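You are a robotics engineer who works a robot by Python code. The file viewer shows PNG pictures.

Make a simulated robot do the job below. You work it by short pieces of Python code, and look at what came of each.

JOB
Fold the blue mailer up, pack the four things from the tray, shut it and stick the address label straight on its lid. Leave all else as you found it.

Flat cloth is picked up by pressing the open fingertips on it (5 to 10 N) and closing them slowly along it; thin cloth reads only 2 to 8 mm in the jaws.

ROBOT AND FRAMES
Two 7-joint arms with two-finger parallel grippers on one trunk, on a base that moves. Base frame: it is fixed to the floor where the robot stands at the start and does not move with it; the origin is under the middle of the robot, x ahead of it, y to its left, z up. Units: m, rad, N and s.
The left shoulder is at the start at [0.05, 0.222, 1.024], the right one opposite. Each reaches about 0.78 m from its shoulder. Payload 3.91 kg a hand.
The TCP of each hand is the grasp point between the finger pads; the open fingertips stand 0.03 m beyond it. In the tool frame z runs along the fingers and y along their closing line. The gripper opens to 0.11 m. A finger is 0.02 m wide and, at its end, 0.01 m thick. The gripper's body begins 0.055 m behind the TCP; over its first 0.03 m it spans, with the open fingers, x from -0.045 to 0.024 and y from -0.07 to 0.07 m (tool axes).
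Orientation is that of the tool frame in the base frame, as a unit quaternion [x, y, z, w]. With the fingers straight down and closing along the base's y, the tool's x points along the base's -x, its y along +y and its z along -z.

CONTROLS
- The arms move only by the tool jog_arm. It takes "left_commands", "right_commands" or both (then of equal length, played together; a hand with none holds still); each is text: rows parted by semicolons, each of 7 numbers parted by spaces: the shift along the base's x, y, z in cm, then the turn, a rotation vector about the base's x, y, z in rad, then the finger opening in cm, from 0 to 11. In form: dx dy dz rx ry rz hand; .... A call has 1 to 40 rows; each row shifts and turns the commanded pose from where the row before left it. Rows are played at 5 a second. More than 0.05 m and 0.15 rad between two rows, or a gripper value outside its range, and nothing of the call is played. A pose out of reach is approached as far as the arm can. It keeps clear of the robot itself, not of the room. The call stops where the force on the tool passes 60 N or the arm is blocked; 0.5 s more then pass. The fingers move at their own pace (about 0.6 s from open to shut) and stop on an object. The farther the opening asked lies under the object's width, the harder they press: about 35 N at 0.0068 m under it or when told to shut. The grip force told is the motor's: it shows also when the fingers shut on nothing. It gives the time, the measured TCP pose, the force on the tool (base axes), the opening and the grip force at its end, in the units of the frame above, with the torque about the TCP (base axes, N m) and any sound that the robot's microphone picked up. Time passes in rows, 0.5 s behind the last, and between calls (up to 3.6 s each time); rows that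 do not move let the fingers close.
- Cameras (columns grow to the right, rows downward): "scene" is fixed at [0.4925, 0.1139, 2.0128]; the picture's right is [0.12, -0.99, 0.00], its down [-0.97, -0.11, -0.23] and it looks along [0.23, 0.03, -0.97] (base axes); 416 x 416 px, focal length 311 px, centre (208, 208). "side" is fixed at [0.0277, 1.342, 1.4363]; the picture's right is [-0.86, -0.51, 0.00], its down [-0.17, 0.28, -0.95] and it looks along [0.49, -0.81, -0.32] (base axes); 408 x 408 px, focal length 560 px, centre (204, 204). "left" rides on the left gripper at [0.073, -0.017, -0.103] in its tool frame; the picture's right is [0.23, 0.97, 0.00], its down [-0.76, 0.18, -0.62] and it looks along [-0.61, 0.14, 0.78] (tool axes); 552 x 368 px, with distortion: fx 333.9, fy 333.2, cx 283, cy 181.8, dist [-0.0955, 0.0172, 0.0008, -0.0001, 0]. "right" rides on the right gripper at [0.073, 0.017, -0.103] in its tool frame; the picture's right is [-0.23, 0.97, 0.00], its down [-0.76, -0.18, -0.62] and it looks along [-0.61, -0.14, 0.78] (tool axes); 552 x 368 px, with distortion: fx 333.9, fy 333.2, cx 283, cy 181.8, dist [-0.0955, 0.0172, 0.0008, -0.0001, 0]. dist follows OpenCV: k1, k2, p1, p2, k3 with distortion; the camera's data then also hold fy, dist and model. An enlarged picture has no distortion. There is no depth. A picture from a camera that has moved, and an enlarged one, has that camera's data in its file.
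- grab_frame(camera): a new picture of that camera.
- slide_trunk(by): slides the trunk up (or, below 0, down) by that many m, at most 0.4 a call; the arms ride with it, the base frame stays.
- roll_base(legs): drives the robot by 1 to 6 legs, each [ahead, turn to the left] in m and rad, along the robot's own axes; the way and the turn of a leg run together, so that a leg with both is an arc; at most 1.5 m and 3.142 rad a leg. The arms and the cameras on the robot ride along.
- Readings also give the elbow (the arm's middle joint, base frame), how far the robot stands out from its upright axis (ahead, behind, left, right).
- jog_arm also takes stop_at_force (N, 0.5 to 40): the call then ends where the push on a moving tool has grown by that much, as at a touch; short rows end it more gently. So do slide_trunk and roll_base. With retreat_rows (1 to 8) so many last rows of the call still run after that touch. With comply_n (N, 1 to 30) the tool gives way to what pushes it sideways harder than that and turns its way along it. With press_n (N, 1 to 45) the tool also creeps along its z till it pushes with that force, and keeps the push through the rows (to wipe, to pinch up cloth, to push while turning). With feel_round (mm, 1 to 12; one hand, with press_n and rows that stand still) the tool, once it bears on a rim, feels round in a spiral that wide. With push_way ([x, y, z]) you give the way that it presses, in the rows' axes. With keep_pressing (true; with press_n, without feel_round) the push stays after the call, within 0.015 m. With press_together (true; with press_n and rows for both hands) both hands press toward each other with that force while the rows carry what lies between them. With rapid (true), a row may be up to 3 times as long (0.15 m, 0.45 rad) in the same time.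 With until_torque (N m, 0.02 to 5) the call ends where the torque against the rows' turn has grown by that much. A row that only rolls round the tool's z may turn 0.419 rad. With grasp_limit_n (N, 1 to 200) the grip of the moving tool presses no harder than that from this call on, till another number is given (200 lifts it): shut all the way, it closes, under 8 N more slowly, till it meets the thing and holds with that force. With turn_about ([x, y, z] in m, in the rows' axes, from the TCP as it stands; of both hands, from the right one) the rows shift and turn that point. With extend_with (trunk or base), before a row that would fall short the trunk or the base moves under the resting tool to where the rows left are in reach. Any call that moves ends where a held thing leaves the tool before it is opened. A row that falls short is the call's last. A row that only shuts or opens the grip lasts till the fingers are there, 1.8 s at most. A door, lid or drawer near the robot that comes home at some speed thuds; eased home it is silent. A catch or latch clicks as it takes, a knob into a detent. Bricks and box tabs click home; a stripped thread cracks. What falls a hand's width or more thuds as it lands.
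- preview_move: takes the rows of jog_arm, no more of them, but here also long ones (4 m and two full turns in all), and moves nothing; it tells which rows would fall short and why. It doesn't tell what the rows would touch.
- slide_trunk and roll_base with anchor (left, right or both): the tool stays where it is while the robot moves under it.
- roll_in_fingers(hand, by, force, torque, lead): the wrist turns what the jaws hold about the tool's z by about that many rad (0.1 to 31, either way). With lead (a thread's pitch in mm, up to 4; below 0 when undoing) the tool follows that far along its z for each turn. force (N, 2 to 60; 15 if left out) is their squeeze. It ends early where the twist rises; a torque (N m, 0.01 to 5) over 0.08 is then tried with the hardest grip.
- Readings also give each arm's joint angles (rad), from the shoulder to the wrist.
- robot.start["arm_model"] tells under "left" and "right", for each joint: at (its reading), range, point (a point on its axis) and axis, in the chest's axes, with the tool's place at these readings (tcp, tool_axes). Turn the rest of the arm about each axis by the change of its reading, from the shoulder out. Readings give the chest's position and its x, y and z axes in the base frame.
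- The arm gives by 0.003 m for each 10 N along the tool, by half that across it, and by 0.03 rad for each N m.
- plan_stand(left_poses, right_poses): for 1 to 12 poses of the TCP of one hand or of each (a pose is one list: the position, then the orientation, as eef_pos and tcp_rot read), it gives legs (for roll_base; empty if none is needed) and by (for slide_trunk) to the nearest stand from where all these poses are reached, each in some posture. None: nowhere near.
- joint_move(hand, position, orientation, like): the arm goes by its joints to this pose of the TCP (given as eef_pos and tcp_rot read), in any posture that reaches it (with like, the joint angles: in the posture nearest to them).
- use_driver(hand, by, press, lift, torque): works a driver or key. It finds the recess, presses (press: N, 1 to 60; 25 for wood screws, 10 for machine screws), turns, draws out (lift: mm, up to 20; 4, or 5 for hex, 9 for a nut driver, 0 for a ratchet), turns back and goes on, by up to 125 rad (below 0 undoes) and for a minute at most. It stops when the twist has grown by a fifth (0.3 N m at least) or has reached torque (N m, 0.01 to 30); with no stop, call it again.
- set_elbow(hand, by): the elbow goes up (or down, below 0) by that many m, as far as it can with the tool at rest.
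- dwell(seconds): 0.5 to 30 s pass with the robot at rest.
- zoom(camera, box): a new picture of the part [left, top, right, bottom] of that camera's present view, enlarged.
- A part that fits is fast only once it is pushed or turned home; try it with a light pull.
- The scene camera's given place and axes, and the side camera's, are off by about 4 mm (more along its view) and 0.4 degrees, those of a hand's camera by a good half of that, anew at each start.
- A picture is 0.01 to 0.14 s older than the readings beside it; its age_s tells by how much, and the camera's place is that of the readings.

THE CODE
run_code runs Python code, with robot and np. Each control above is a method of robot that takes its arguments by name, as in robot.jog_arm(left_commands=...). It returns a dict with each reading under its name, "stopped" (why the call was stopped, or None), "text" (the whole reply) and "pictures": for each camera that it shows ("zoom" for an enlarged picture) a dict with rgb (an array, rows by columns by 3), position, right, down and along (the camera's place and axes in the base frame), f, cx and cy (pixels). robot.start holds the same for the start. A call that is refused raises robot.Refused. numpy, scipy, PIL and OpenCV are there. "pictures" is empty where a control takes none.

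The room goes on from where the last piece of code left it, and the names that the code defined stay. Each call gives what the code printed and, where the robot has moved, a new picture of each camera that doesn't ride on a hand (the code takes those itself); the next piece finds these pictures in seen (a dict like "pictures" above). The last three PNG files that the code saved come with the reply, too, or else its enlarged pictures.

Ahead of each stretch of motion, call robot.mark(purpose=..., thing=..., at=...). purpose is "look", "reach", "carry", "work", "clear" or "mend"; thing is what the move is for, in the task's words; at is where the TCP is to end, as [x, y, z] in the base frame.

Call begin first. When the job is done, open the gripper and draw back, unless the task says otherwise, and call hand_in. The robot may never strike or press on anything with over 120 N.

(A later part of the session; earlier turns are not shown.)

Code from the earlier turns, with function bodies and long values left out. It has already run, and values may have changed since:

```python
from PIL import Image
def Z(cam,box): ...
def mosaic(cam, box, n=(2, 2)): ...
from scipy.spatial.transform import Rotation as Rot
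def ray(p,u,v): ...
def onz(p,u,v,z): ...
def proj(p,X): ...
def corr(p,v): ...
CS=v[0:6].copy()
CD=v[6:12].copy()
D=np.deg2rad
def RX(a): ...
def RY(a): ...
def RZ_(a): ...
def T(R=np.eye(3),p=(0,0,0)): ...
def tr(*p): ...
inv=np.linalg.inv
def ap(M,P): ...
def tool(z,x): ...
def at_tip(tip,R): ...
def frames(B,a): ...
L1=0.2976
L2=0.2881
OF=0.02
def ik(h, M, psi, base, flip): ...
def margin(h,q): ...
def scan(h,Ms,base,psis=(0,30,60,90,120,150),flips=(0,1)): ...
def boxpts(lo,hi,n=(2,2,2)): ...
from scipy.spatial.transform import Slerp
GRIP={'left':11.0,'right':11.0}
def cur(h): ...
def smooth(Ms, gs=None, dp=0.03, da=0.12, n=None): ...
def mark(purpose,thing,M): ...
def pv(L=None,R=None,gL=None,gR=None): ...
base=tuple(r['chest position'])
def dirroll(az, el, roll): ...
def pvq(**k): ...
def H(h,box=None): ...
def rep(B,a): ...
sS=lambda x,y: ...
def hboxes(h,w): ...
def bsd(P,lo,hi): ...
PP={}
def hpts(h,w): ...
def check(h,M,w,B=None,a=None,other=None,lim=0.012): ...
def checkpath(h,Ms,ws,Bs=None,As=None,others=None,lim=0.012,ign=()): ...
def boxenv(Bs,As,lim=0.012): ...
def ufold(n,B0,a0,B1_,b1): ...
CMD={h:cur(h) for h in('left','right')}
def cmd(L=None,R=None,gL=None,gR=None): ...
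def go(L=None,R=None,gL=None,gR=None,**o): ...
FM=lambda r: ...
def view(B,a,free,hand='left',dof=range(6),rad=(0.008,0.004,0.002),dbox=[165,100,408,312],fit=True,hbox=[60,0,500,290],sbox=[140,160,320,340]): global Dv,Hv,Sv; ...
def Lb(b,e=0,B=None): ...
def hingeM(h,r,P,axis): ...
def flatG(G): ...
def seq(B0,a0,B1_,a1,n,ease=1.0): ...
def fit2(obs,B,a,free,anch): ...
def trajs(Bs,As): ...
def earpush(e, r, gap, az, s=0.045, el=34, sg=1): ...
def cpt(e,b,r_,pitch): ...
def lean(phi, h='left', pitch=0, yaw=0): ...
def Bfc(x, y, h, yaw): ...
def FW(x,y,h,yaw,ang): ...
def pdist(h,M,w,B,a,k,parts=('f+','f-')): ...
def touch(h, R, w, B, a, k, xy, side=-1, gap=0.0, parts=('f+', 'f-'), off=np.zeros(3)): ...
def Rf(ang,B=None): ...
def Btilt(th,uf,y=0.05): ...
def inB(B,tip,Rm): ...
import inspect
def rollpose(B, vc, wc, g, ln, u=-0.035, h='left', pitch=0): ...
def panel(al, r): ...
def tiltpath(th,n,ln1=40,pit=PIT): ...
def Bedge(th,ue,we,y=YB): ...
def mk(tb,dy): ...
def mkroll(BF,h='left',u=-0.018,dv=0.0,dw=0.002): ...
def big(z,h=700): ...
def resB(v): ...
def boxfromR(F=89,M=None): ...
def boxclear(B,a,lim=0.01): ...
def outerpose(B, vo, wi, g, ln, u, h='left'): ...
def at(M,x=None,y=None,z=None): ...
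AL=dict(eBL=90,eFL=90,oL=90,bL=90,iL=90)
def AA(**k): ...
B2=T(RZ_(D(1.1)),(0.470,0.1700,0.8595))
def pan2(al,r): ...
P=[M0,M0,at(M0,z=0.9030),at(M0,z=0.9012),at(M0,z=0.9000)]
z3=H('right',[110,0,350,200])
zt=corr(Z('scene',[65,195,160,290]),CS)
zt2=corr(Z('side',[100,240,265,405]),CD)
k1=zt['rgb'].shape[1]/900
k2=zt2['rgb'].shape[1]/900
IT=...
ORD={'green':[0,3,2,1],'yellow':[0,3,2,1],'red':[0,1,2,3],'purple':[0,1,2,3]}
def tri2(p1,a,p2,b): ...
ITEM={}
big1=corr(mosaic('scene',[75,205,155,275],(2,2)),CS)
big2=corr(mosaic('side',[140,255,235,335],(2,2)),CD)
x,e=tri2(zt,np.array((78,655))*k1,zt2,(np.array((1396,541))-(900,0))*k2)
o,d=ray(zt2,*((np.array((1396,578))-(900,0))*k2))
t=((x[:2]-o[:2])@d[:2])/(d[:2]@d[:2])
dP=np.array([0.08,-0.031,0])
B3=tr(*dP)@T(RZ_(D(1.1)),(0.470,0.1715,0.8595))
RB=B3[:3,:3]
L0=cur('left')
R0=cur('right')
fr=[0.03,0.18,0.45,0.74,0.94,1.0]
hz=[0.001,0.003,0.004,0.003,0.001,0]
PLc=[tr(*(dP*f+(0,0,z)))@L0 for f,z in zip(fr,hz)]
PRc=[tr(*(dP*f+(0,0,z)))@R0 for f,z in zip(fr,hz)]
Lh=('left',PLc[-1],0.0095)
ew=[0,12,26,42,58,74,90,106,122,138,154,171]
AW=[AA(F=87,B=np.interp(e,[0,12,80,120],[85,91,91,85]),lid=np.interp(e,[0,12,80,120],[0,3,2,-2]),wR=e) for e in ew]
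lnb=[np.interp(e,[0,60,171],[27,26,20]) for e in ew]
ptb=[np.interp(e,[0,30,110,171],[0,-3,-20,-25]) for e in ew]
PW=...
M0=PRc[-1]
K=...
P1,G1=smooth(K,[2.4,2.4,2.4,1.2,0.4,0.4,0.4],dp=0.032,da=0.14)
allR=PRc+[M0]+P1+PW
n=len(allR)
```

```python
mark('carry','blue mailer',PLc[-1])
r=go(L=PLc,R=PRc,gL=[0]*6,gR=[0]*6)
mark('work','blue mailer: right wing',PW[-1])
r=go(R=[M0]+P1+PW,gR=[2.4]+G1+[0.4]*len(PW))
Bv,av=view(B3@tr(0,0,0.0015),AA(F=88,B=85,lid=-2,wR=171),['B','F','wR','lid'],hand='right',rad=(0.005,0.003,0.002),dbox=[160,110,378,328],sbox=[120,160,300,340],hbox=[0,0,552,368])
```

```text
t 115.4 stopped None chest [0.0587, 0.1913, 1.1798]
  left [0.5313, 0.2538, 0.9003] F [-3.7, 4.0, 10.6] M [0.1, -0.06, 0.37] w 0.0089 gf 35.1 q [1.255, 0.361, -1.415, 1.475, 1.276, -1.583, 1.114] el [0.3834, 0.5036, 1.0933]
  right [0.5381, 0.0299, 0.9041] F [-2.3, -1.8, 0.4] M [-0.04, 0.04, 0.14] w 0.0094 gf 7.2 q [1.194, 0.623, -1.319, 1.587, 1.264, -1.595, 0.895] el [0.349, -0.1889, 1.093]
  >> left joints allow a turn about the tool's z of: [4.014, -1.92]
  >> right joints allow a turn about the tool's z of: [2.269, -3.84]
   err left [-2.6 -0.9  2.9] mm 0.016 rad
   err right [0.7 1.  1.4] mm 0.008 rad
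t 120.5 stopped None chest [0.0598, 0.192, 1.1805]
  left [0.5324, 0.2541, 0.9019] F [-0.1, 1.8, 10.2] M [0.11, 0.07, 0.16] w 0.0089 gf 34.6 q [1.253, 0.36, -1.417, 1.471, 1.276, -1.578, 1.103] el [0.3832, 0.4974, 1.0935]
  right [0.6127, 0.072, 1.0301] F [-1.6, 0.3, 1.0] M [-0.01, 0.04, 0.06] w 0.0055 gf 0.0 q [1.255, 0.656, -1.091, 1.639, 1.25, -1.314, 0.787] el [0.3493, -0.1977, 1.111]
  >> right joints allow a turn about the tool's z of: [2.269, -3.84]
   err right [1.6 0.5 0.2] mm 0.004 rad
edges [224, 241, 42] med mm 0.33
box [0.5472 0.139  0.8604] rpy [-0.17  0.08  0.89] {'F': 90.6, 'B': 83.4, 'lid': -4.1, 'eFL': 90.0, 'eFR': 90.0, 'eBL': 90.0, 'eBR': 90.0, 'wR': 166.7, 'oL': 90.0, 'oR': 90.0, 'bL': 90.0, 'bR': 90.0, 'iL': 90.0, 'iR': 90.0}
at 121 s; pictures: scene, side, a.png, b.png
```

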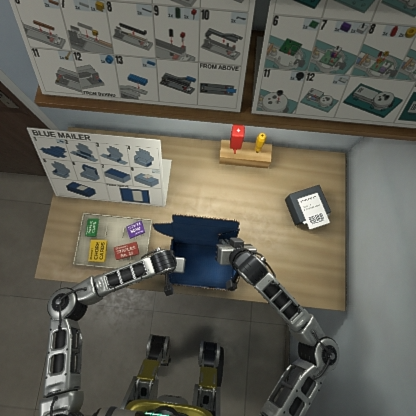

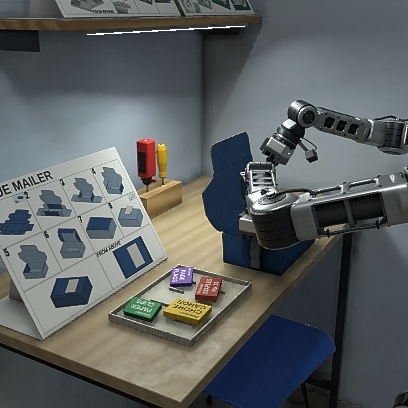

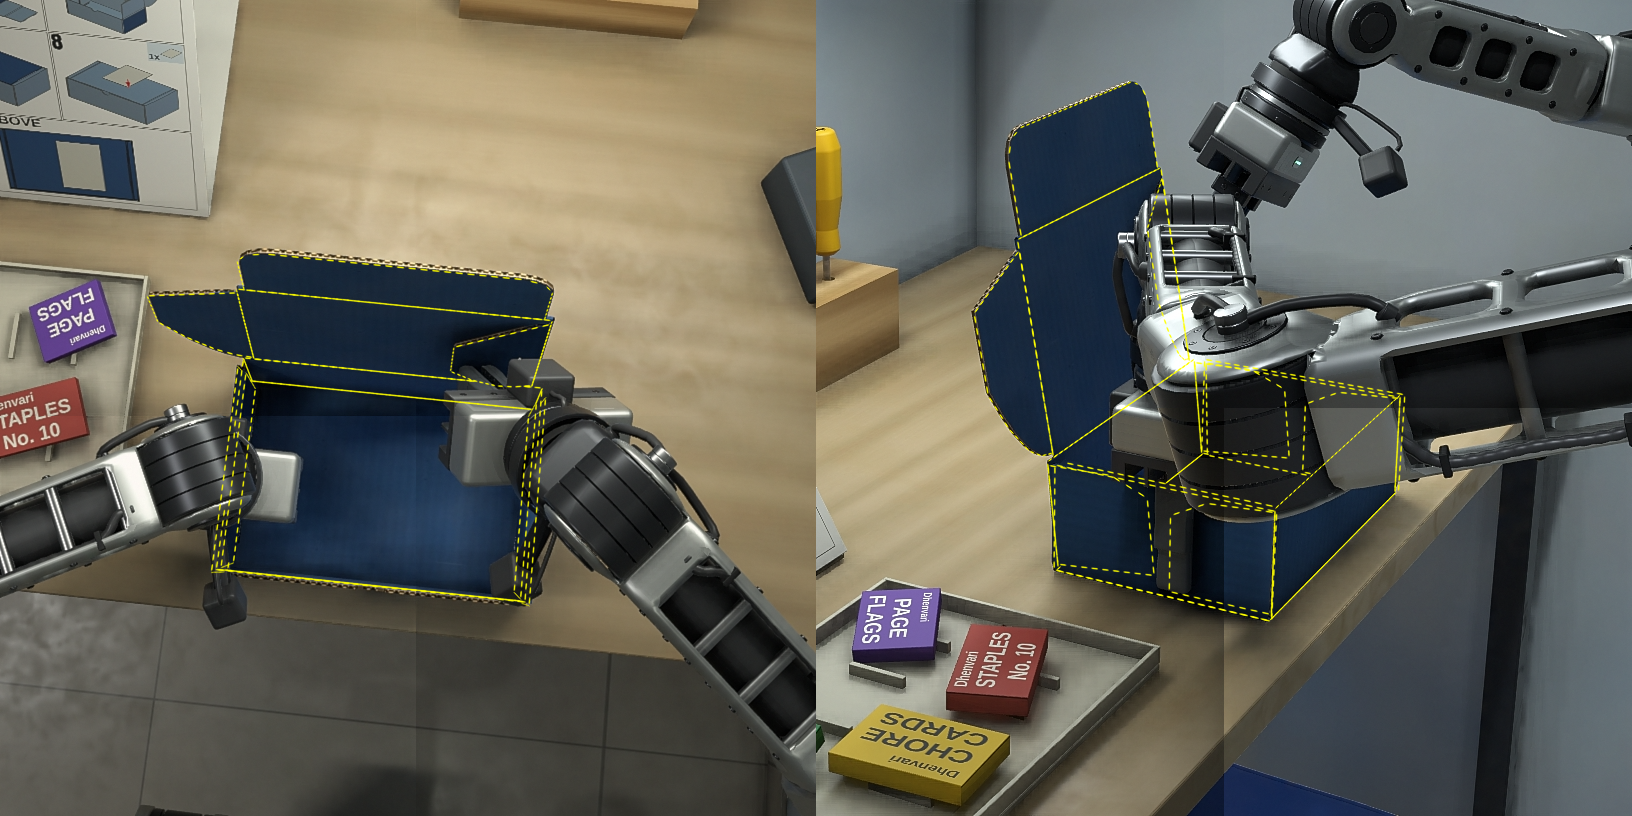

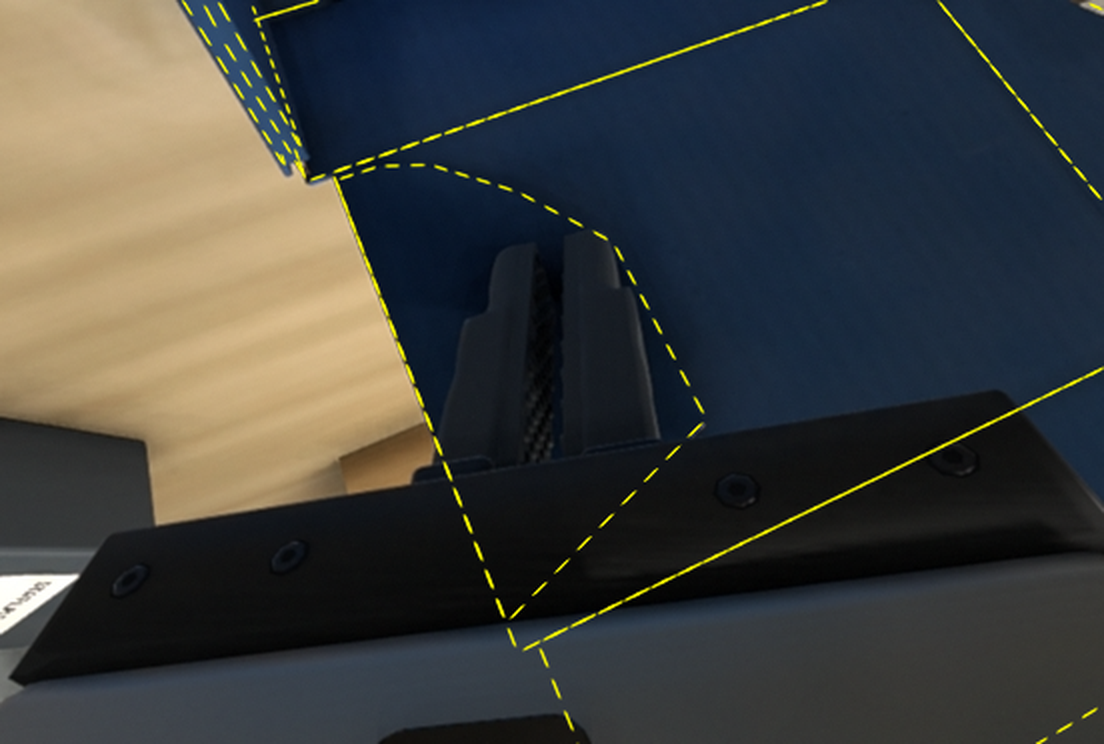

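```python
B3=T(RZ_(D(0.95)),(0.5475,0.140,0.8595));RB=B3[:3,:3]
def itemframe(name):
    A1,A2=IT[name];X=np.array([tri2(zt,np.array(A1[i])*k1,zt2,(np.array(A2[j])-(900,0))*k2)[0] for i,j in enumerate(ORD[name])])
    a_=(X[1]-X[0]+X[2]-X[3])/2;b_=(X[3]-X[0]+X[2]-X[1])/2
    n_=np.cross(b_,a_);n_*=np.sign(n_[2])/np.linalg.norm(n_)
    if name in('yellow','red'):n_=np.array([0,0,1.])
    return X.mean(0),a_,b_,n_
TH_={'yellow':0.0125,'red':0.013,'green':0.013,'purple':0.009}
GP={}
for name,close,camyaw in(('yellow','a',185),('red','a',201),('green','b',93),('purple','b',117.5)):
    c,a_,b_,n_=itemframe(name);cl=a_ if close=='a' else b_
    z=-n_;y=cl-z*(cl@z);y/=np.linalg.norm(y);x=np.cross(y,z)
    if x@np.array([np.cos(D(camyaw)),np.sin(D(camyaw)),0])<0:x=-x
    Rm=tool(z,x);depth=TH_[name]-0.002
    GP[name]=dict(M=at_tip(c+z*depth,Rm),w=np.linalg.norm(cl),l=np.linalg.norm(b_ if close=='a' else a_),depth=depth)
    print(name,GP[name]['M'][:3,3],Rm[:,2],Rm[:,0],round(GP[name]['w'],4))
def qs_(h,M,bs=None):
    out=[]
    for psi in(30,60,90):
        for fl in(0,1):
            try:
                q=ik(h,M,D(psi) if False else psi,bs or base,fl)
                if q is not None:out.append((psi,fl,np.round(q,2).tolist()))
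            except Exception as e:out.append(str(e))
    return out
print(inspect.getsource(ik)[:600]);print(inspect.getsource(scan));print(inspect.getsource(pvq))
def gT(sk,st,v):return at_tip((st,v,0),tool((-np.cos(D(sk)),np.sin(D(sk)),0),(np.sin(D(sk)),np.cos(D(sk)),0)))
GT=gT(52,0.032,-0.03)
def Mt(lid,t,B=None,Bb=86):return frames(B3 if B is None else B,AA(B=Bb,lid=lid,tuck=t))['tuck']@GT
for name in GP:
    M=GP[name]['M'];print(name,robot.plan_stand(left_poses=[list(M[:3,3])+list(Rot.from_matrix(M[:3,:3]).as_quat())])['text'][:200])
for l_,t_ in((0,0),(0,50),(0,105),(45,60)):
    M=Mt(l_,t_);print(l_,t_,M[:3,3],M[:3,2],robot.plan_stand(right_poses=[list(M[:3,3])+list(Rot.from_matrix(M[:3,:3]).as_quat())])['text'][:200],check('right',M,0.003,B3,AA(B=86,lid=l_,tuck=t_,wR=88,wL=88),None,0.02))
for uv in((158,336),(210,341)):print(onz(corr(seen['scene'],CS),*uv,0.1),onz(corr(seen['scene'],CS),*uv,0.3))
```

```text
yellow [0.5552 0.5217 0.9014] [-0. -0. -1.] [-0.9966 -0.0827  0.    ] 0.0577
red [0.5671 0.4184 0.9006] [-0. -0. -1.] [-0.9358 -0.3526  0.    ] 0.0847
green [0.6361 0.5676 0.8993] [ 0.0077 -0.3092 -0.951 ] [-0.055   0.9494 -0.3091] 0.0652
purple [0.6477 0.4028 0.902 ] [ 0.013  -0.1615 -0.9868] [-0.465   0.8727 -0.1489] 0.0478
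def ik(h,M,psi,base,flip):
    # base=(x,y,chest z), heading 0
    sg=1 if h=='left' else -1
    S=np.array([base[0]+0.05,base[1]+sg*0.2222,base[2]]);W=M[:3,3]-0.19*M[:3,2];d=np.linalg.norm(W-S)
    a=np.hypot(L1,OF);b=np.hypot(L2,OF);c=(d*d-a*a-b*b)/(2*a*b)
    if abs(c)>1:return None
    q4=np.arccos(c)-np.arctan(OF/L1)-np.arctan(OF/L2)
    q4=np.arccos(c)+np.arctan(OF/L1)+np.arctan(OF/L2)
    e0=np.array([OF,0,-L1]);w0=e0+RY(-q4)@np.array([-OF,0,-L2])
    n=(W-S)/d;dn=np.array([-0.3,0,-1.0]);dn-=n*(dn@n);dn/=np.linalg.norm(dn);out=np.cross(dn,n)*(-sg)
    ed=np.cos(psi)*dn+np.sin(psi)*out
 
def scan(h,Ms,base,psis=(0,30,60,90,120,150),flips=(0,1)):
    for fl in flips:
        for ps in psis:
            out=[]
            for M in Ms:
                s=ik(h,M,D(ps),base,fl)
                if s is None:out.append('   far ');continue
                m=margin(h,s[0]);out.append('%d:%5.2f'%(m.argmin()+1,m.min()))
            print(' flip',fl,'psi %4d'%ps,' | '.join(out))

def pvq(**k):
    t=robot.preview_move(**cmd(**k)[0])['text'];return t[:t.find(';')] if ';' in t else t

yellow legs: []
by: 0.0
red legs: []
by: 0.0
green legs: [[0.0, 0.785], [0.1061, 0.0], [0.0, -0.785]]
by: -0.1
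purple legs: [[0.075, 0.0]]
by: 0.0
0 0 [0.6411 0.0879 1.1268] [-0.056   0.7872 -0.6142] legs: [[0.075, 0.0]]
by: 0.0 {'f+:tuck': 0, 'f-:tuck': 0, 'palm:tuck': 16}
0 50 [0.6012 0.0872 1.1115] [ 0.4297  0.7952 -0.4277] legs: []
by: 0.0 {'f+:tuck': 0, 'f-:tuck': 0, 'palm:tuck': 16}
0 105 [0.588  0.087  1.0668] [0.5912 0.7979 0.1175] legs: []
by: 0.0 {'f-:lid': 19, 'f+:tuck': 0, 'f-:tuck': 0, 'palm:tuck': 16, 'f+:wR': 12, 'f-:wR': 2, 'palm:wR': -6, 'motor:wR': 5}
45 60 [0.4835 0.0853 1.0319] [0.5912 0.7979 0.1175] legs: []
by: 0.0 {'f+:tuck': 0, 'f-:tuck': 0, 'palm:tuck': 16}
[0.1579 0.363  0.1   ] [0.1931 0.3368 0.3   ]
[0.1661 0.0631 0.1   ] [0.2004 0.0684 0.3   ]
at 121 s; pictures: scene, side
```

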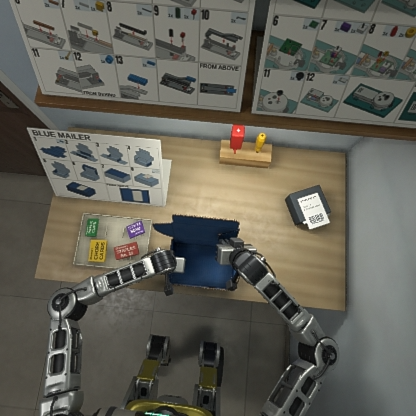

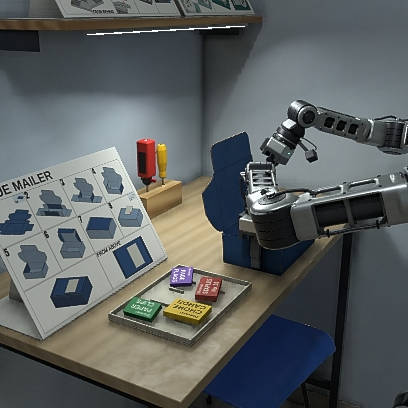

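```python
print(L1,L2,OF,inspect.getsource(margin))
RS=lean(0)
PLACE={'yellow':(-0.008,-0.050,0.0015),'red':(0.028,0.040,0.0015),'green':(-0.027,0.045,0.0015),'purple':(-0.008,-0.050,0.0015+0.0125)}
def placeM(name,B=None,dz=0.0):
    u,v,w=PLACE[name];return inB(B3 if B is None else B,(u,v,w+0.002+dz),RS)
GT=gT(40,0.034,-0.015)
for l_,t_ in((0,0),(0,105),(45,60)):
    M=Mt(l_,t_);print(l_,t_,M[:3,3],M[:3,2],check('right',M,0.003,B3,AA(B=86,lid=l_,tuck=t_,wR=88,wL=88),None,0.02))
Mlab=at_tip((0.745,-0.255,0.95),dirroll(0,-8,90));Mlab2=at_tip((0.515,0.14,0.95),dirroll(10,-15,90))
def best(h,M,bs):
    o=(-9,None)
    for ps in range(0,151,15):
        for fl in(0,):
            s=ik(h,M,D(ps),bs,fl)
            if s is None:continue
            m=margin(h,s[0])
            if m.min()>o[0]:o=(m.min(),'%d:%.2f(q4 %.1f,psi %d)'%(m.argmin()+1,m.min(),s[0][3],ps))
    return o[1]
for bs in((0.13,0.19,1.18),(0.16,0.19,1.18),(0.18,0.19,1.18),(0.14,0.19,1.11),(0.16,0.19,1.11),(0.16,0.19,1.05)):
    print(bs)
    print('  pick',[best('left',GP[n_]['M'],bs) for n_ in GP])
    print('  up  ',[best('left',tr(0,0,0.05)@GP[n_]['M'],bs) for n_ in GP])
    print('  put ',[best('left',placeM(n_),bs) for n_ in GP])
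    print('  tuck',[best('right',Mt(*k),bs) for k in((0,0),(0,55),(0,105),(45,60))])
    print('  lab ',[best('right',M,bs) for M in(Mlab,Mlab2,Mlab@T(RZ_(np.pi)),Mlab2@T(RZ_(np.pi)))])
```

```text
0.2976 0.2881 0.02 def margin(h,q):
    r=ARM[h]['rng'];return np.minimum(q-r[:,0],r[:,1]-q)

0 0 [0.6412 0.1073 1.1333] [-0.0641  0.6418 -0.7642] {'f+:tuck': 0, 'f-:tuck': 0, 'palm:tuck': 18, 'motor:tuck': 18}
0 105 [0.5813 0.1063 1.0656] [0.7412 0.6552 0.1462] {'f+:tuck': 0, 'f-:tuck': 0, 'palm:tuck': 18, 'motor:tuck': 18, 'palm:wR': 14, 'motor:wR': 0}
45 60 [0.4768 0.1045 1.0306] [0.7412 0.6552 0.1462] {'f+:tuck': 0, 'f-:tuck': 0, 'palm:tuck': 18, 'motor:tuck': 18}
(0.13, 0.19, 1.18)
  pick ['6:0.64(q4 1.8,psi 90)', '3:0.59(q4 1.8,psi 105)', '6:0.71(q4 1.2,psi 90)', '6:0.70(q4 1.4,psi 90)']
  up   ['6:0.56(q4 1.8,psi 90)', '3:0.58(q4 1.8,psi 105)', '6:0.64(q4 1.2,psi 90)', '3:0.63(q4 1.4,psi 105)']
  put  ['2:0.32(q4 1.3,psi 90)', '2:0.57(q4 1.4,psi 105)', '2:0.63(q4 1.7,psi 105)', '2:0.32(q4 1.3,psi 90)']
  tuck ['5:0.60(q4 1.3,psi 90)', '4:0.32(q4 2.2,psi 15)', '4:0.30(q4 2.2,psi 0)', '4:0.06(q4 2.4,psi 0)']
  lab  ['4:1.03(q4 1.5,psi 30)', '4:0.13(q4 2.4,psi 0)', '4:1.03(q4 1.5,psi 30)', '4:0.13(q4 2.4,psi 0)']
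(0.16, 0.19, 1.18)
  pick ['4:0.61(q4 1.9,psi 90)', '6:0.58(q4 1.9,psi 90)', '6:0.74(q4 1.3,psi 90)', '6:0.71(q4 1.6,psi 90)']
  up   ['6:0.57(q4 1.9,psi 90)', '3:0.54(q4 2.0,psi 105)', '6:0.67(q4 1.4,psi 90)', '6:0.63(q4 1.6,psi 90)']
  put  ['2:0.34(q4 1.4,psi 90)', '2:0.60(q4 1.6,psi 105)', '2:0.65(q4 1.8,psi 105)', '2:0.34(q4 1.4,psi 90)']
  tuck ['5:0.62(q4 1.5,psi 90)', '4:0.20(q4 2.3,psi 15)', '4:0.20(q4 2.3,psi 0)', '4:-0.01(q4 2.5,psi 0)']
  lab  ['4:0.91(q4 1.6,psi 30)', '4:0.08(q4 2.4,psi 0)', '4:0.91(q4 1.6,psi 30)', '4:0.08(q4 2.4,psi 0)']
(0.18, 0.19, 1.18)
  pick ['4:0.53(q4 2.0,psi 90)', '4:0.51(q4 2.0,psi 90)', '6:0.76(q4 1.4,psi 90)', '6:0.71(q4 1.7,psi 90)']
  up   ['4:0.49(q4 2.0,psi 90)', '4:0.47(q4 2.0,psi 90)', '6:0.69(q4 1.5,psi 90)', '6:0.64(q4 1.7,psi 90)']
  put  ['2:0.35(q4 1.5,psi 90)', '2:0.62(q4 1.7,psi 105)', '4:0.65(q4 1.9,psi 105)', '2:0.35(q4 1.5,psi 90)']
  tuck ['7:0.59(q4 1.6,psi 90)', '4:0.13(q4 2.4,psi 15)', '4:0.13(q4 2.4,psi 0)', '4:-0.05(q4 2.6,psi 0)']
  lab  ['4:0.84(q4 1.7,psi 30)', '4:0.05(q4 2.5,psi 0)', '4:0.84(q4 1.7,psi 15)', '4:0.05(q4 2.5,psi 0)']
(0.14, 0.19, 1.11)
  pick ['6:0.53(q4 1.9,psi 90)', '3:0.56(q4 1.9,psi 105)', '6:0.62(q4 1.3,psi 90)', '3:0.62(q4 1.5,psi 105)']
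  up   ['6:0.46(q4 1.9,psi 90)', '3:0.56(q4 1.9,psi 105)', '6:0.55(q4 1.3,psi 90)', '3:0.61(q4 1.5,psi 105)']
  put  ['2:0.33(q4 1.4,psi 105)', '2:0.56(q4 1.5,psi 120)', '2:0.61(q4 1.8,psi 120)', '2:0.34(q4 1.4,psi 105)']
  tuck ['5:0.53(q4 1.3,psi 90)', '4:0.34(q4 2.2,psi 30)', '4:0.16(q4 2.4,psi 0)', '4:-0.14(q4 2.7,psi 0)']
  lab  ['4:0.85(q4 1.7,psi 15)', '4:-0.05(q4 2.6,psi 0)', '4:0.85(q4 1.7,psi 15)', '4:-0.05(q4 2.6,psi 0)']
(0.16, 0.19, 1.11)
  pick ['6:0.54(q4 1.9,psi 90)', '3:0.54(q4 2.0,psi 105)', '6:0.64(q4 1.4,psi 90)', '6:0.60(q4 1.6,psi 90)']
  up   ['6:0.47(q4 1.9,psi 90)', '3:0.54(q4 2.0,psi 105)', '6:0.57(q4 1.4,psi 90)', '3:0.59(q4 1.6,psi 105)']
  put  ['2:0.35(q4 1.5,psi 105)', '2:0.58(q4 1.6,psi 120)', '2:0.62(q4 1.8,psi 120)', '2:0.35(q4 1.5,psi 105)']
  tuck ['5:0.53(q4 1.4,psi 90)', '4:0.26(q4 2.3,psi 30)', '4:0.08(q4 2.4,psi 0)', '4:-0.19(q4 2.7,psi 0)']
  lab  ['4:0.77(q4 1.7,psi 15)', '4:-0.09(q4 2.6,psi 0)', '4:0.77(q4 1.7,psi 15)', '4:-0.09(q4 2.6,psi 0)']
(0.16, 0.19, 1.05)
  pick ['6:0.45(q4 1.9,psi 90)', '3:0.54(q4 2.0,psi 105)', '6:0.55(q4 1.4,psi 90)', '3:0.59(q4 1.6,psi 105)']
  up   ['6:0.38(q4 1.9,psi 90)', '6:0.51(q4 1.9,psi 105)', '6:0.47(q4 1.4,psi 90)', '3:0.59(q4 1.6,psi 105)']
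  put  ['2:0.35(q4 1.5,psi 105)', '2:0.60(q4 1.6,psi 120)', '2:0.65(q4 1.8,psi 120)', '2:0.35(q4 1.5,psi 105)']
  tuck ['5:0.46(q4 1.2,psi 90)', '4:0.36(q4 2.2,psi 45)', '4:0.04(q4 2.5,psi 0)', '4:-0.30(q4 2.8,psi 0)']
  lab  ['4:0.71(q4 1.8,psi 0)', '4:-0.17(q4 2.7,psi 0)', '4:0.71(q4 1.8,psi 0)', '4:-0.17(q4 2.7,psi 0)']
at 121 s; pictures: none, as the robot has not moved
```

```python
up=lambda M,z:tr(0,0,z)@M
seqL=[up(CMD['left'],0.08)]
for n_ in('green','purple'):
    seqL+=[up(GP[n_]['M'],0.07),GP[n_]['M'],up(GP[n_]['M'],0.07),up(placeM(n_),0.09),placeM(n_),up(placeM(n_),0.09)]
pv(L=seqL,gL=[7]*len(seqL))
seqL=[up(CMD['left'],0.08)]
for n_ in('yellow','red'):
    seqL+=[up(GP[n_]['M'],0.07),GP[n_]['M'],up(GP[n_]['M'],0.07),up(placeM(n_),0.09),placeM(n_),up(placeM(n_),0.09)]
pv(L=seqL,gL=[7]*len(seqL))
Mpark=T(RB@lean(30,'right'),(0.56,-0.08,1.08))
seqR=[Mpark,Mt(0,0)@tr(0,0,-0.06),Mt(0,0),Mt(0,50),Mt(0,105),Mt(20,85),Mt(45,60),Mt(45,60)@tr(0,0,-0.06)]
pv(R=seqR,gR=[2]*len(seqR))
bs=(0.061,0.191,1.18)
print([best('left',GP[n_]['M'],bs) for n_ in GP],[best('left',placeM(n_),bs) for n_ in GP],[best('right',Mt(*k),bs) for k in((0,0),(0,55),(0,105),(45,60))],[best('right',M,bs) for M in(Mlab,Mlab2)])
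```

```text
preview: left hand would fall short: row 11, 12, 13 (row 11: the arm would meet the other arm; short by 0.03 m and 0.105 rad; the last pose is in reach with the trunk moved by -0.2 m; with extend_with the robot looks for a place from which the rows are in reach)
preview: left hand would fall short: row 5, 6, 7 (row 5: the arm would meet the other arm; short by 0.033 m and 0.0 rad; another posture of the arm reaches the last pose; with extend_with the robot looks for a place from which the rows are in reach)
preview: every row is in reach
['6:0.62(q4 1.4,psi 90)', '3:0.65(q4 1.5,psi 105)', '4:0.52(q4 0.6,psi 75)', '3:0.69(q4 0.9,psi 105)'] ['2:0.20(q4 0.9,psi 90)', '2:0.46(q4 1.0,psi 90)', '2:0.56(q4 1.4,psi 105)', '2:0.21(q4 0.9,psi 90)'] ['6:0.53(q4 0.8,psi 90)', '4:0.61(q4 1.9,psi 30)', '4:0.55(q4 2.0,psi 15)', '4:0.25(q4 2.3,psi 0)'] ['4:1.12(q4 1.2,psi 45)', '4:0.28(q4 2.2,psi 0)']
at 121 s; pictures: scene, side
```

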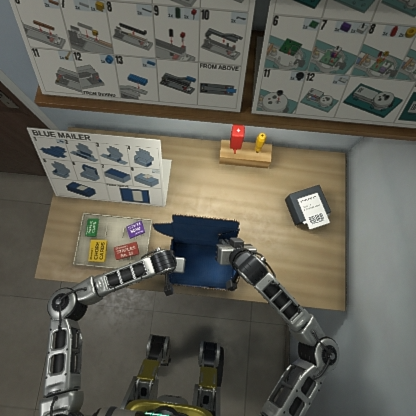

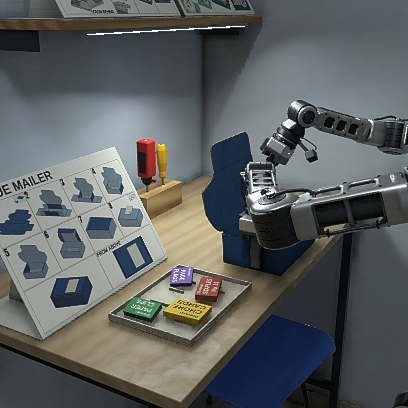

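```python
R0=CMD['right'];Rpush=tr(*(RB@np.array([0.008,0.001,0])))@R0
Mpark=T(Mt(0,0)[:3,:3],(0.605,-0.075,1.165))
K=[Rpush,inB(B3,(0.04,-0.075,0.15),RY(D(-23))@lean(22,'right')),inB(B3,(0.008,-0.125,0.17),RY(D(-18))@lean(27,'right')),None,Mpark]
K[3]=smooth([K[2],Mpark],n=3)[0];K[3][:3,3]=(0.555,-0.045,1.085)
PRr=[Rpush]+smooth(K,dp=0.035,da=0.14);print(len(PRr))
L0=CMD['left'];My=GP['yellow']['M']
K=[L0,up(L0,0.05),tr(0,0.006,0.088)@L0,T(L0[:3,:3],(0.54,0.34,1.0)),T(My[:3,:3],(0.553,0.48,0.975)),up(My,0.045)]
PLl,GLl=smooth(K,[2.4,2.4,2.6,5.5,7.6,7.6],dp=0.036,da=0.14);print(len(PLl))
PLl=[L0]*5+PLl;GLl=[0]*4+[2.4]+GLl
n=max(len(PLl),len(PRr));PRr+=[PRr[-1]]*(n-len(PRr));PLl+=[PLl[-1]]*(n-len(PLl));GLl+=[GLl[-1]]*(n-len(GLl))
GRr=[0.4]*6+list(np.minimum(2.6,0.4+0.44*np.arange(1,n-5)))
aw=AA(F=89,B=85,wR=88)
checkpath('right',PRr[4:],GRr[4:],B3,aw,[('left',M,0.03) for M in PLl[4:]],lim=0.02)
checkpath('left',PLl[5:],GLl[5:],B3,aw,lim=0.02)
assert pv(L=PLl,R=PRr,gL=GLl,gR=GRr)
mark('reach','chore cards',PLl[-1])
r=go(L=PLl,R=PRr,gL=GLl,gR=GRr)
def itemcorners(name):
    A1,A2=IT[name];return np.array([tri2(zt,np.array(A1[i])*k1,zt2,(np.array(A2[j])-(900,0))*k2)[0] for i,j in enumerate(ORD[name])])
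from PIL import ImageDraw
def showitems(fn='c.png'):
    p=H('left');im=Image.fromarray(p['rgb']).resize((1104,736),Image.LANCZOS);d=ImageDraw.Draw(im)
    for n_ in IT:
        uv=(proj(p,itemcorners(n_))+0.5)*2
        if np.abs(uv).max()<3000:d.line([tuple(x) for x in uv]+[tuple(uv[0])],fill=(0,255,255),width=1)
    im.save(fn);return p
pL=showitems()
Bv,av=view(B3@tr(0,0,0.0015),aw,['B','F','wR','lid'],hand='right',rad=(0.005,0.003,0.002),dbox=[160,110,378,328],sbox=[120,160,300,340],hbox=[0,0,552,368])
```

```text
18
11
 clearance right (mm,row): {'f+:wR': (20, 1)}
 clearance left (mm,row): {'f+:eBL': (16, 1), 'f-:eBL': (13, 1), 'f+:eFL': (13, 1), 'f-:eFL': (8, 1), 'f+:oL': (10, 1), 'f-:oL': (11, 1), 'f+:bL': (10, 1), 'f-:bL': (5, 1), 'f+:iL': (16, 1), 'f-:iL': (5, 1)}
preview: every row is in reach
t 124.8 stopped None chest [0.0616, 0.1926, 1.1801]
  left [0.5559, 0.5206, 0.9462] F [0.2, 0.1, -0.1] M [0.02, 0.01, -0.01] w 0.076 gf 0.0 q [1.272, 0.942, -1.276, 1.475, 1.398, -1.607, 0.585] el [0.293, 0.6425, 1.1328]
  right [0.6053, -0.0731, 1.1652] F [-0.1, -0.6, 0.1] M [0.01, 0.01, -0.02] w 0.0264 gf 0.0 q [1.574, 0.675, -0.974, 0.869, 1.911, -1.909, 1.976] el [0.3571, -0.2004, 1.1926]
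  >> left joints allow a turn about the tool's z of: [3.491, -2.443]
  >> right joints allow a turn about the tool's z of: [1.047, -4.887]
   err left [ 0.7 -1.1 -0.2] mm 0.006 rad
   err right [0.3 1.9 0.2] mm 0.005 rad
edges [227, 137, 125] med mm 0.29
box [0.5472 0.1435 0.8609] rpy [0.59 0.07 0.79] {'F': 90.8, 'B': 86.6, 'lid': -4.0, 'eFL': 90.0, 'eFR': 90.0, 'eBL': 90.0, 'eBR': 90.0, 'wR': 86.8, 'oL': 90.0, 'oR': 90.0, 'bL': 90.0, 'bR': 90.0, 'iL': 90.0, 'iR': 90.0}
at 125 s; pictures: scene, side, c.png, a.png, b.png
```

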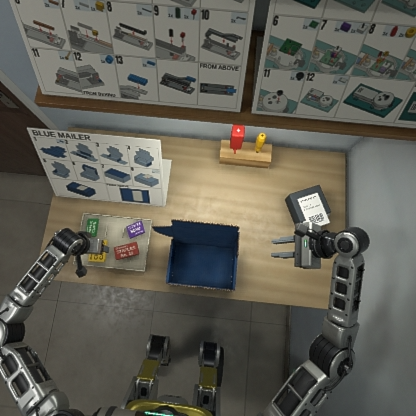

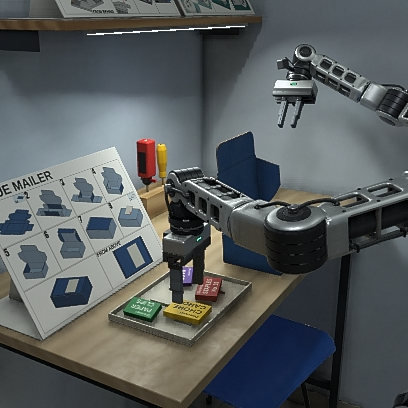

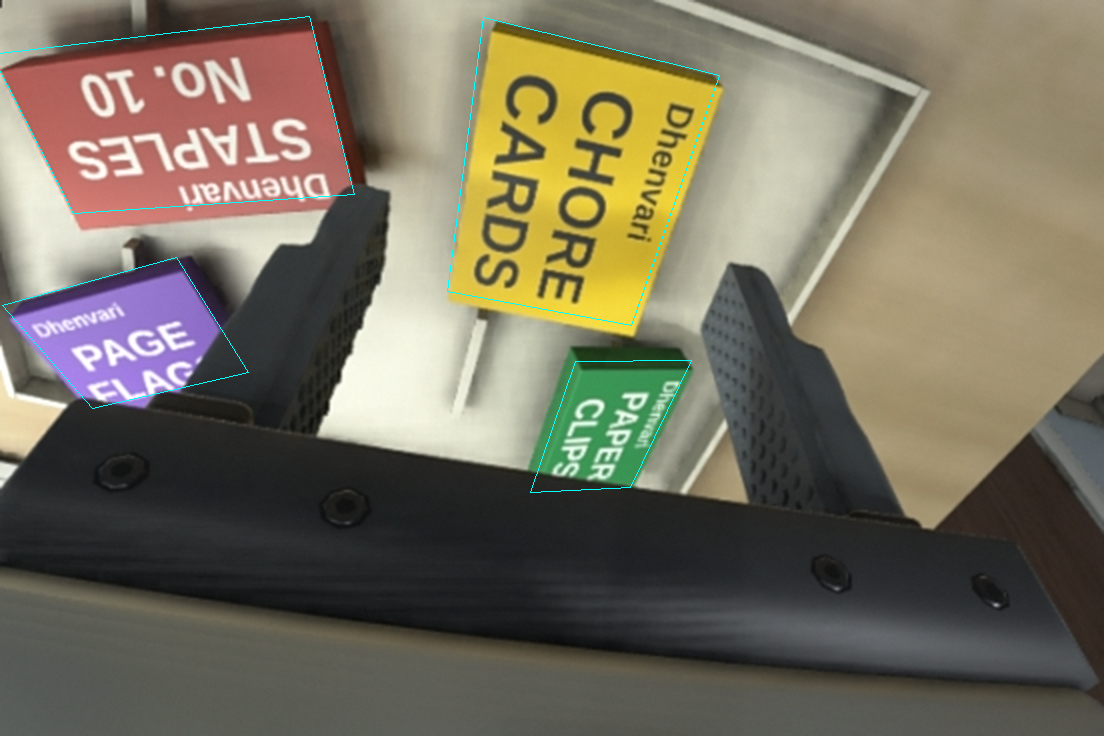

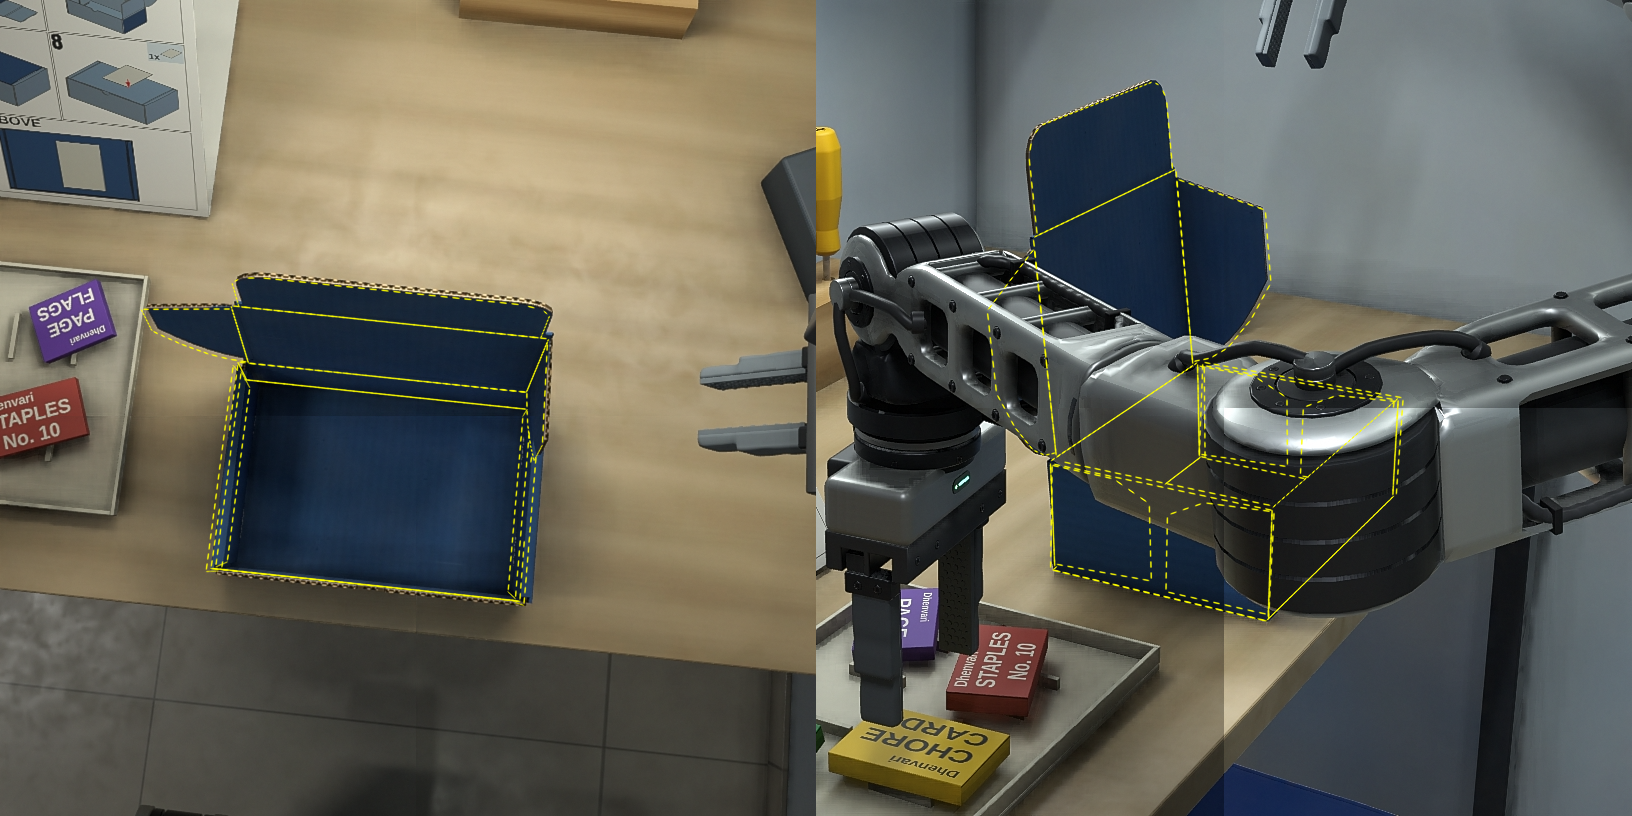

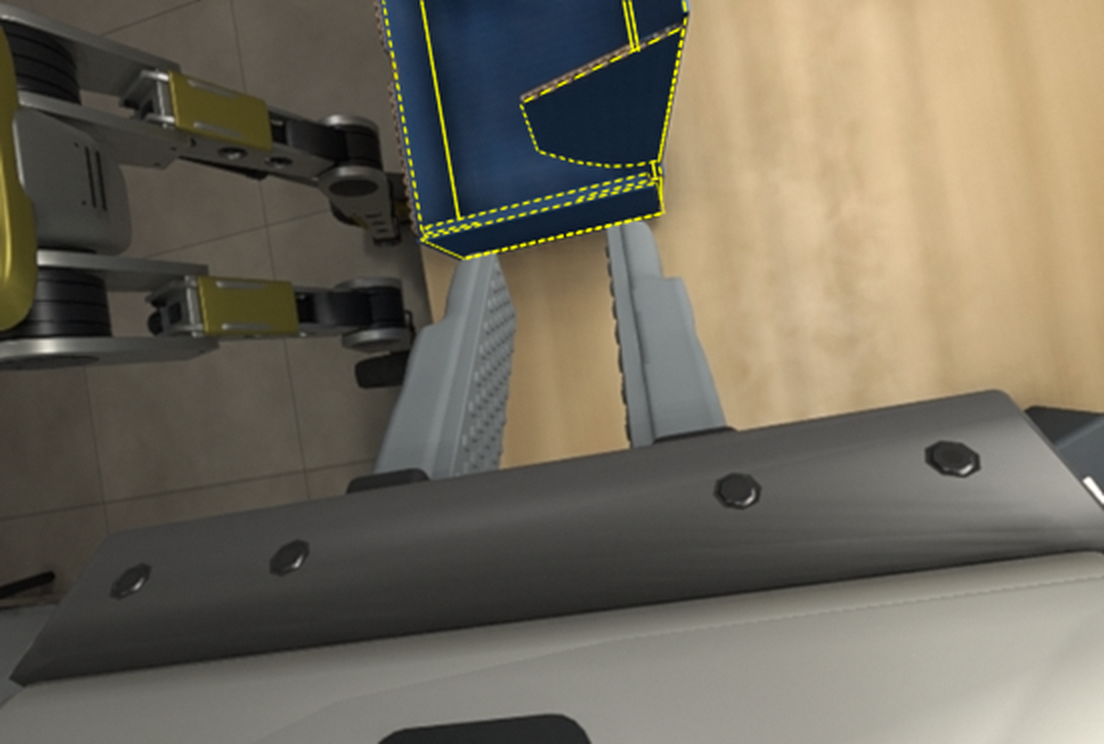

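```python
B3=T(RZ_(D(0.85)),(0.5473,0.141,0.8595));RB=B3[:3,:3];aw=AA(F=90,B=86.6,lid=-4,wR=87)
Rh=('right',CMD['right'],0.026)
def itempts(name):
    g=GP[name];hw=g['w']/2;hl=g['l']/2;zt_=0.03-g['depth'];return boxpts((-hl,-hw,zt_),(hl,hw,zt_+TH_[name]),(7,7,2))
def itemclear(name,Ms,B,a):
    f=frames(B,a);out={}
    for i,M in enumerate(Ms):
        g=GP[name];lo=(-g['l']/2,-g['w']/2,0.03-g['depth']);hi=(g['l']/2,g['w']/2,0.03-g['depth']+TH_[name])
        for k in PP:
            if k=='bot':continue
            d=bsd(ap(inv(M)@f[k],PP[k]),lo,hi).min()-0.0015
            if d<0.015 and(k not in out or d*1000<out[k][0]):out[k]=(round(d*1000),i+1)
    print(' item vs box',out);return out
def pick(name,label):
    M=GP[name]['M'];g0=float(GRIP['left']);gc=round(GP[name]['w']*100-0.5,2)
    P=smooth([CMD['left'],M],n=2);P[0]=smooth([CMD['left'],M],n=5)[2]
    mark('reach',label,M);r=go(L=P+[M,M],gL=[g0,g0,gc,gc]);GP[name]['gc']=gc;return r
def carrypath(name):
    M=GP[name]['M'];Mp=placeM(name,dz=-0.0005);a_=M[:3,3];b_=Mp[:3,3]
    sl=Slerp([0,1],Rot.from_matrix([M[:3,:3],Mp[:3,:3]]))
    xm=min(a_[0],0.56)
    K=[M,T(sl(0.0).as_matrix(),a_+(0,0,0.028)),T(sl(0.25).as_matrix(),(0.6*a_[0]+0.4*xm,0.7*a_[1]+0.3*0.33,0.975)),T(sl(0.7).as_matrix(),(xm,0.32,0.992)),T(sl(1).as_matrix(),(b_[0],b_[1]+0.035,0.992)),T(Mp[:3,:3],(b_[0],b_[1]+0.003,0.965)),up(Mp,0.02),Mp]
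    P=smooth(K,dp=0.036,da=0.14);return P[:-1]+[up(Mp,0.006),Mp]
P=carrypath('yellow');print(len(P));checkpath('left',P,5.8,B3,aw,Rh,lim=0.015);itemclear('yellow',P,B3,aw)
r=pick('yellow','chore cards')
pL=showitems()
```

```text
17
 clearance left (mm,row): {'f+:tray': (12, 1), 'palm:wR': (6, 15), 'wrist:wR': (11, 15), 'f-:bR': (11, 17), 'f-:iR': (11, 17), 'f+:bot': (2, 17), 'f-:bot': (2, 17), 'f+:table': (5, 17), 'palm:bR': (14, 17), 'palm:iR': (14, 17)}
 item vs box {}
t 126.3 stopped None chest [0.0616, 0.1926, 1.1804]
  left [0.5561, 0.5202, 0.9009] F [-0.8, 0.5, 0.1] M [0.01, 0.02, 0.0] w 0.0571 gf 20.7 q [1.211, 0.923, -1.326, 1.436, 1.372, -1.497, 0.572] el [0.2962, 0.6404, 1.1143]
  right [0.6052, -0.0733, 1.1649] F [-0.1, 0.7, -0.3] M [-0.01, -0.02, 0.01] w 0.0264 gf 0.0 q [1.573, 0.677, -0.974, 0.871, 1.909, -1.908, 1.974] el [0.354, -0.204, 1.1922]
  >> left_mean force: [-0.01, 0.25, -0.06]
  >> right_mean force: [-0.07, -0.16, -0.01]
  >> left joints allow a turn about the tool's z of: [3.491, -2.443]
   err left [ 0.9 -1.5 -0.5] mm 0.009 rad
at 126 s; pictures: scene, side, c.png
```

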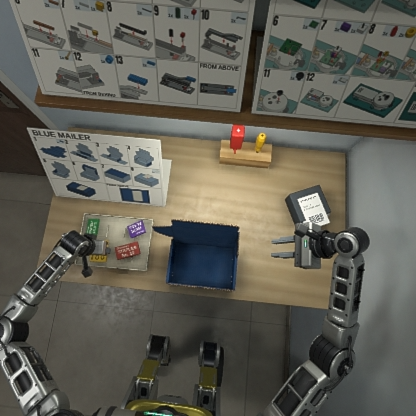

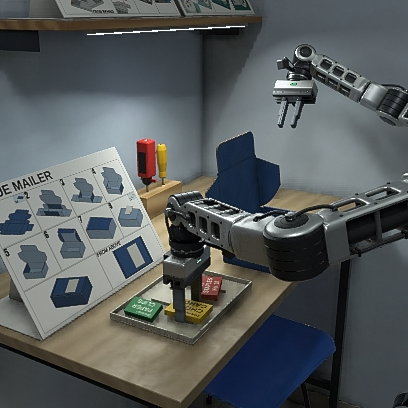

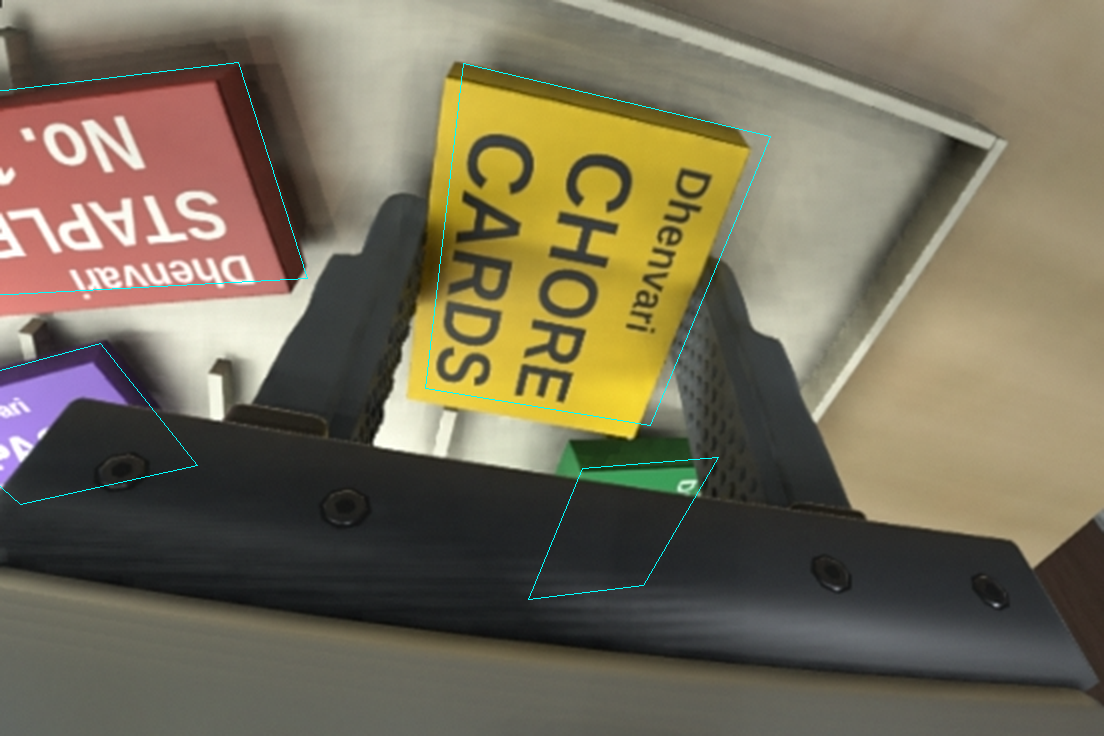

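```python
PLACE['yellow']=(-0.014,-0.049,0.0015);PLACE['purple']=(-0.014,-0.049,0.0015+0.0125)
def place(name,label):
    P=carrypath(name);w=checkpath('left',P,GP[name]['w']*100,B3,aw,Rh,lim=0.012,ign=('f+:bot','f-:bot','f+:table','f-:table','f+:tray','f-:tray'));ic=itemclear(name,P,B3,aw)
    assert all(v[0]>=4 for v in list(w.values())+list(ic.values()))
    assert pv(L=P,gL=[GP[name]['gc']]*len(P))
    mark('carry',label,P[-1]);r=go(L=P,gL=[GP[name]['gc']]*len(P));return r
def nextpath(prev,name,gop):
    Mp=CMD['left'];M=GP[name]['M'];a_=Mp[:3,3];b_=M[:3,3];g1=round(GP[prev]['w']*100+0.7,2)
    sl=Slerp([0,1],Rot.from_matrix([Mp[:3,:3],M[:3,:3]]));pre=M@tr(0,0,-0.042)
    K=[Mp,T(Mp[:3,:3],(a_[0],a_[1],0.945)),T(sl(0.03).as_matrix(),(min(a_[0],0.555),a_[1]+0.035,0.988)),T(sl(0.45).as_matrix(),(0.555,0.32,0.99)),T(sl(0.9).as_matrix(),(0.8*pre[0,3]+0.2*0.555,0.85*pre[1,3]+0.15*0.34+0.008,0.968)),pre]
    P,G=smooth(K,[g1,g1,g1,(g1+gop)/2,gop,gop],dp=0.036,da=0.14)
    G=[round(float(g),2) for g in G]
    for i in range(len(G)):
        pg=g1 if i==0 else G[i-1]
        if 0<abs(G[i]-pg)<0.32:G[i]=pg
    G[-1]=G[-2]=gop if abs(G[-3]-gop)>0.3 else G[-3]
    return [Mp]+P,[g1]+G
def gonext(prev,name,gop,label):
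    P,G=nextpath(prev,name,gop);w=checkpath('left',P[1:],G[1:],B3,aw,Rh,lim=0.012,ign=('f+:bot','f-:bot'))
    assert all(v[0]>=2 for v in w.values())
    assert pv(L=P,gL=G)
    mark('reach',label,P[-1]);return go(L=P,gL=G)
r=place('yellow','chore cards')
assert r['stopped'] is None and r['left_gripper_width']>0.05
r=gonext('yellow','red',10.2,'staples')
pL=showitems()
Image.fromarray(big(Z('scene',[145,205,255,315]),900)).save('a.png')
```

```text
clearance left (mm,row): {'palm:wR': (12, 15), 'f-:bR': (12, 17), 'f-:iR': (12, 17)}
 item vs box {}
preview: every row is in reach
t 130.1 stopped None chest [0.061, 0.192, 1.1844]
  left [0.5337, 0.0914, 0.8925] F [0.4, 0.0, 7.1] M [0.16, 0.03, 0.01] w 0.0568 gf 20.7 q [1.276, -0.185, -1.459, 0.932, 1.241, -1.527, 1.126] el [0.3878, 0.3417, 1.1019]
  right [0.6046, -0.0737, 1.1653] F [-0.3, -0.2, -0.7] M [-0.01, -0.01, -0.02] w 0.0264 gf 0.0 q [1.569, 0.679, -0.974, 0.876, 1.911, -1.904, 1.974] el [0.3537, -0.2044, 1.1946]
  >> left joints allow a turn about the tool's z of: [4.014, -1.92]
   err left [-0.3 -0.4 -0. ] mm 0.007 rad
 clearance left (mm,row): {'palm:wR': (12, 1), 'f-:bR': (11, 1), 'f-:iR': (11, 1)}
preview: every row is in reach
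t 133.8 stopped None chest [0.0607, 0.1912, 1.1831]
  left [0.5663, 0.4174, 0.9442] F [0.0, -0.5, -0.2] M [0.01, 0.0, -0.01] w 0.1016 gf 0.1 q [1.271, 0.717, -1.278, 1.489, 1.344, -1.639, 1.094] el [0.3403, 0.5958, 1.1192]
  right [0.6058, -0.0742, 1.1641] F [-0.8, -0.6, 0.0] M [-0.02, 0.01, 0.01] w 0.0264 gf 0.0 q [1.567, 0.679, -0.974, 0.876, 1.911, -1.902, 1.974] el [0.3563, -0.2056, 1.1945]
  >> left joints allow a turn about the tool's z of: [4.014, -1.92]
   err left [-0.8 -1.   1.6] mm 0.01 rad
at 134 s; pictures: scene, side, c.png, a.png
```

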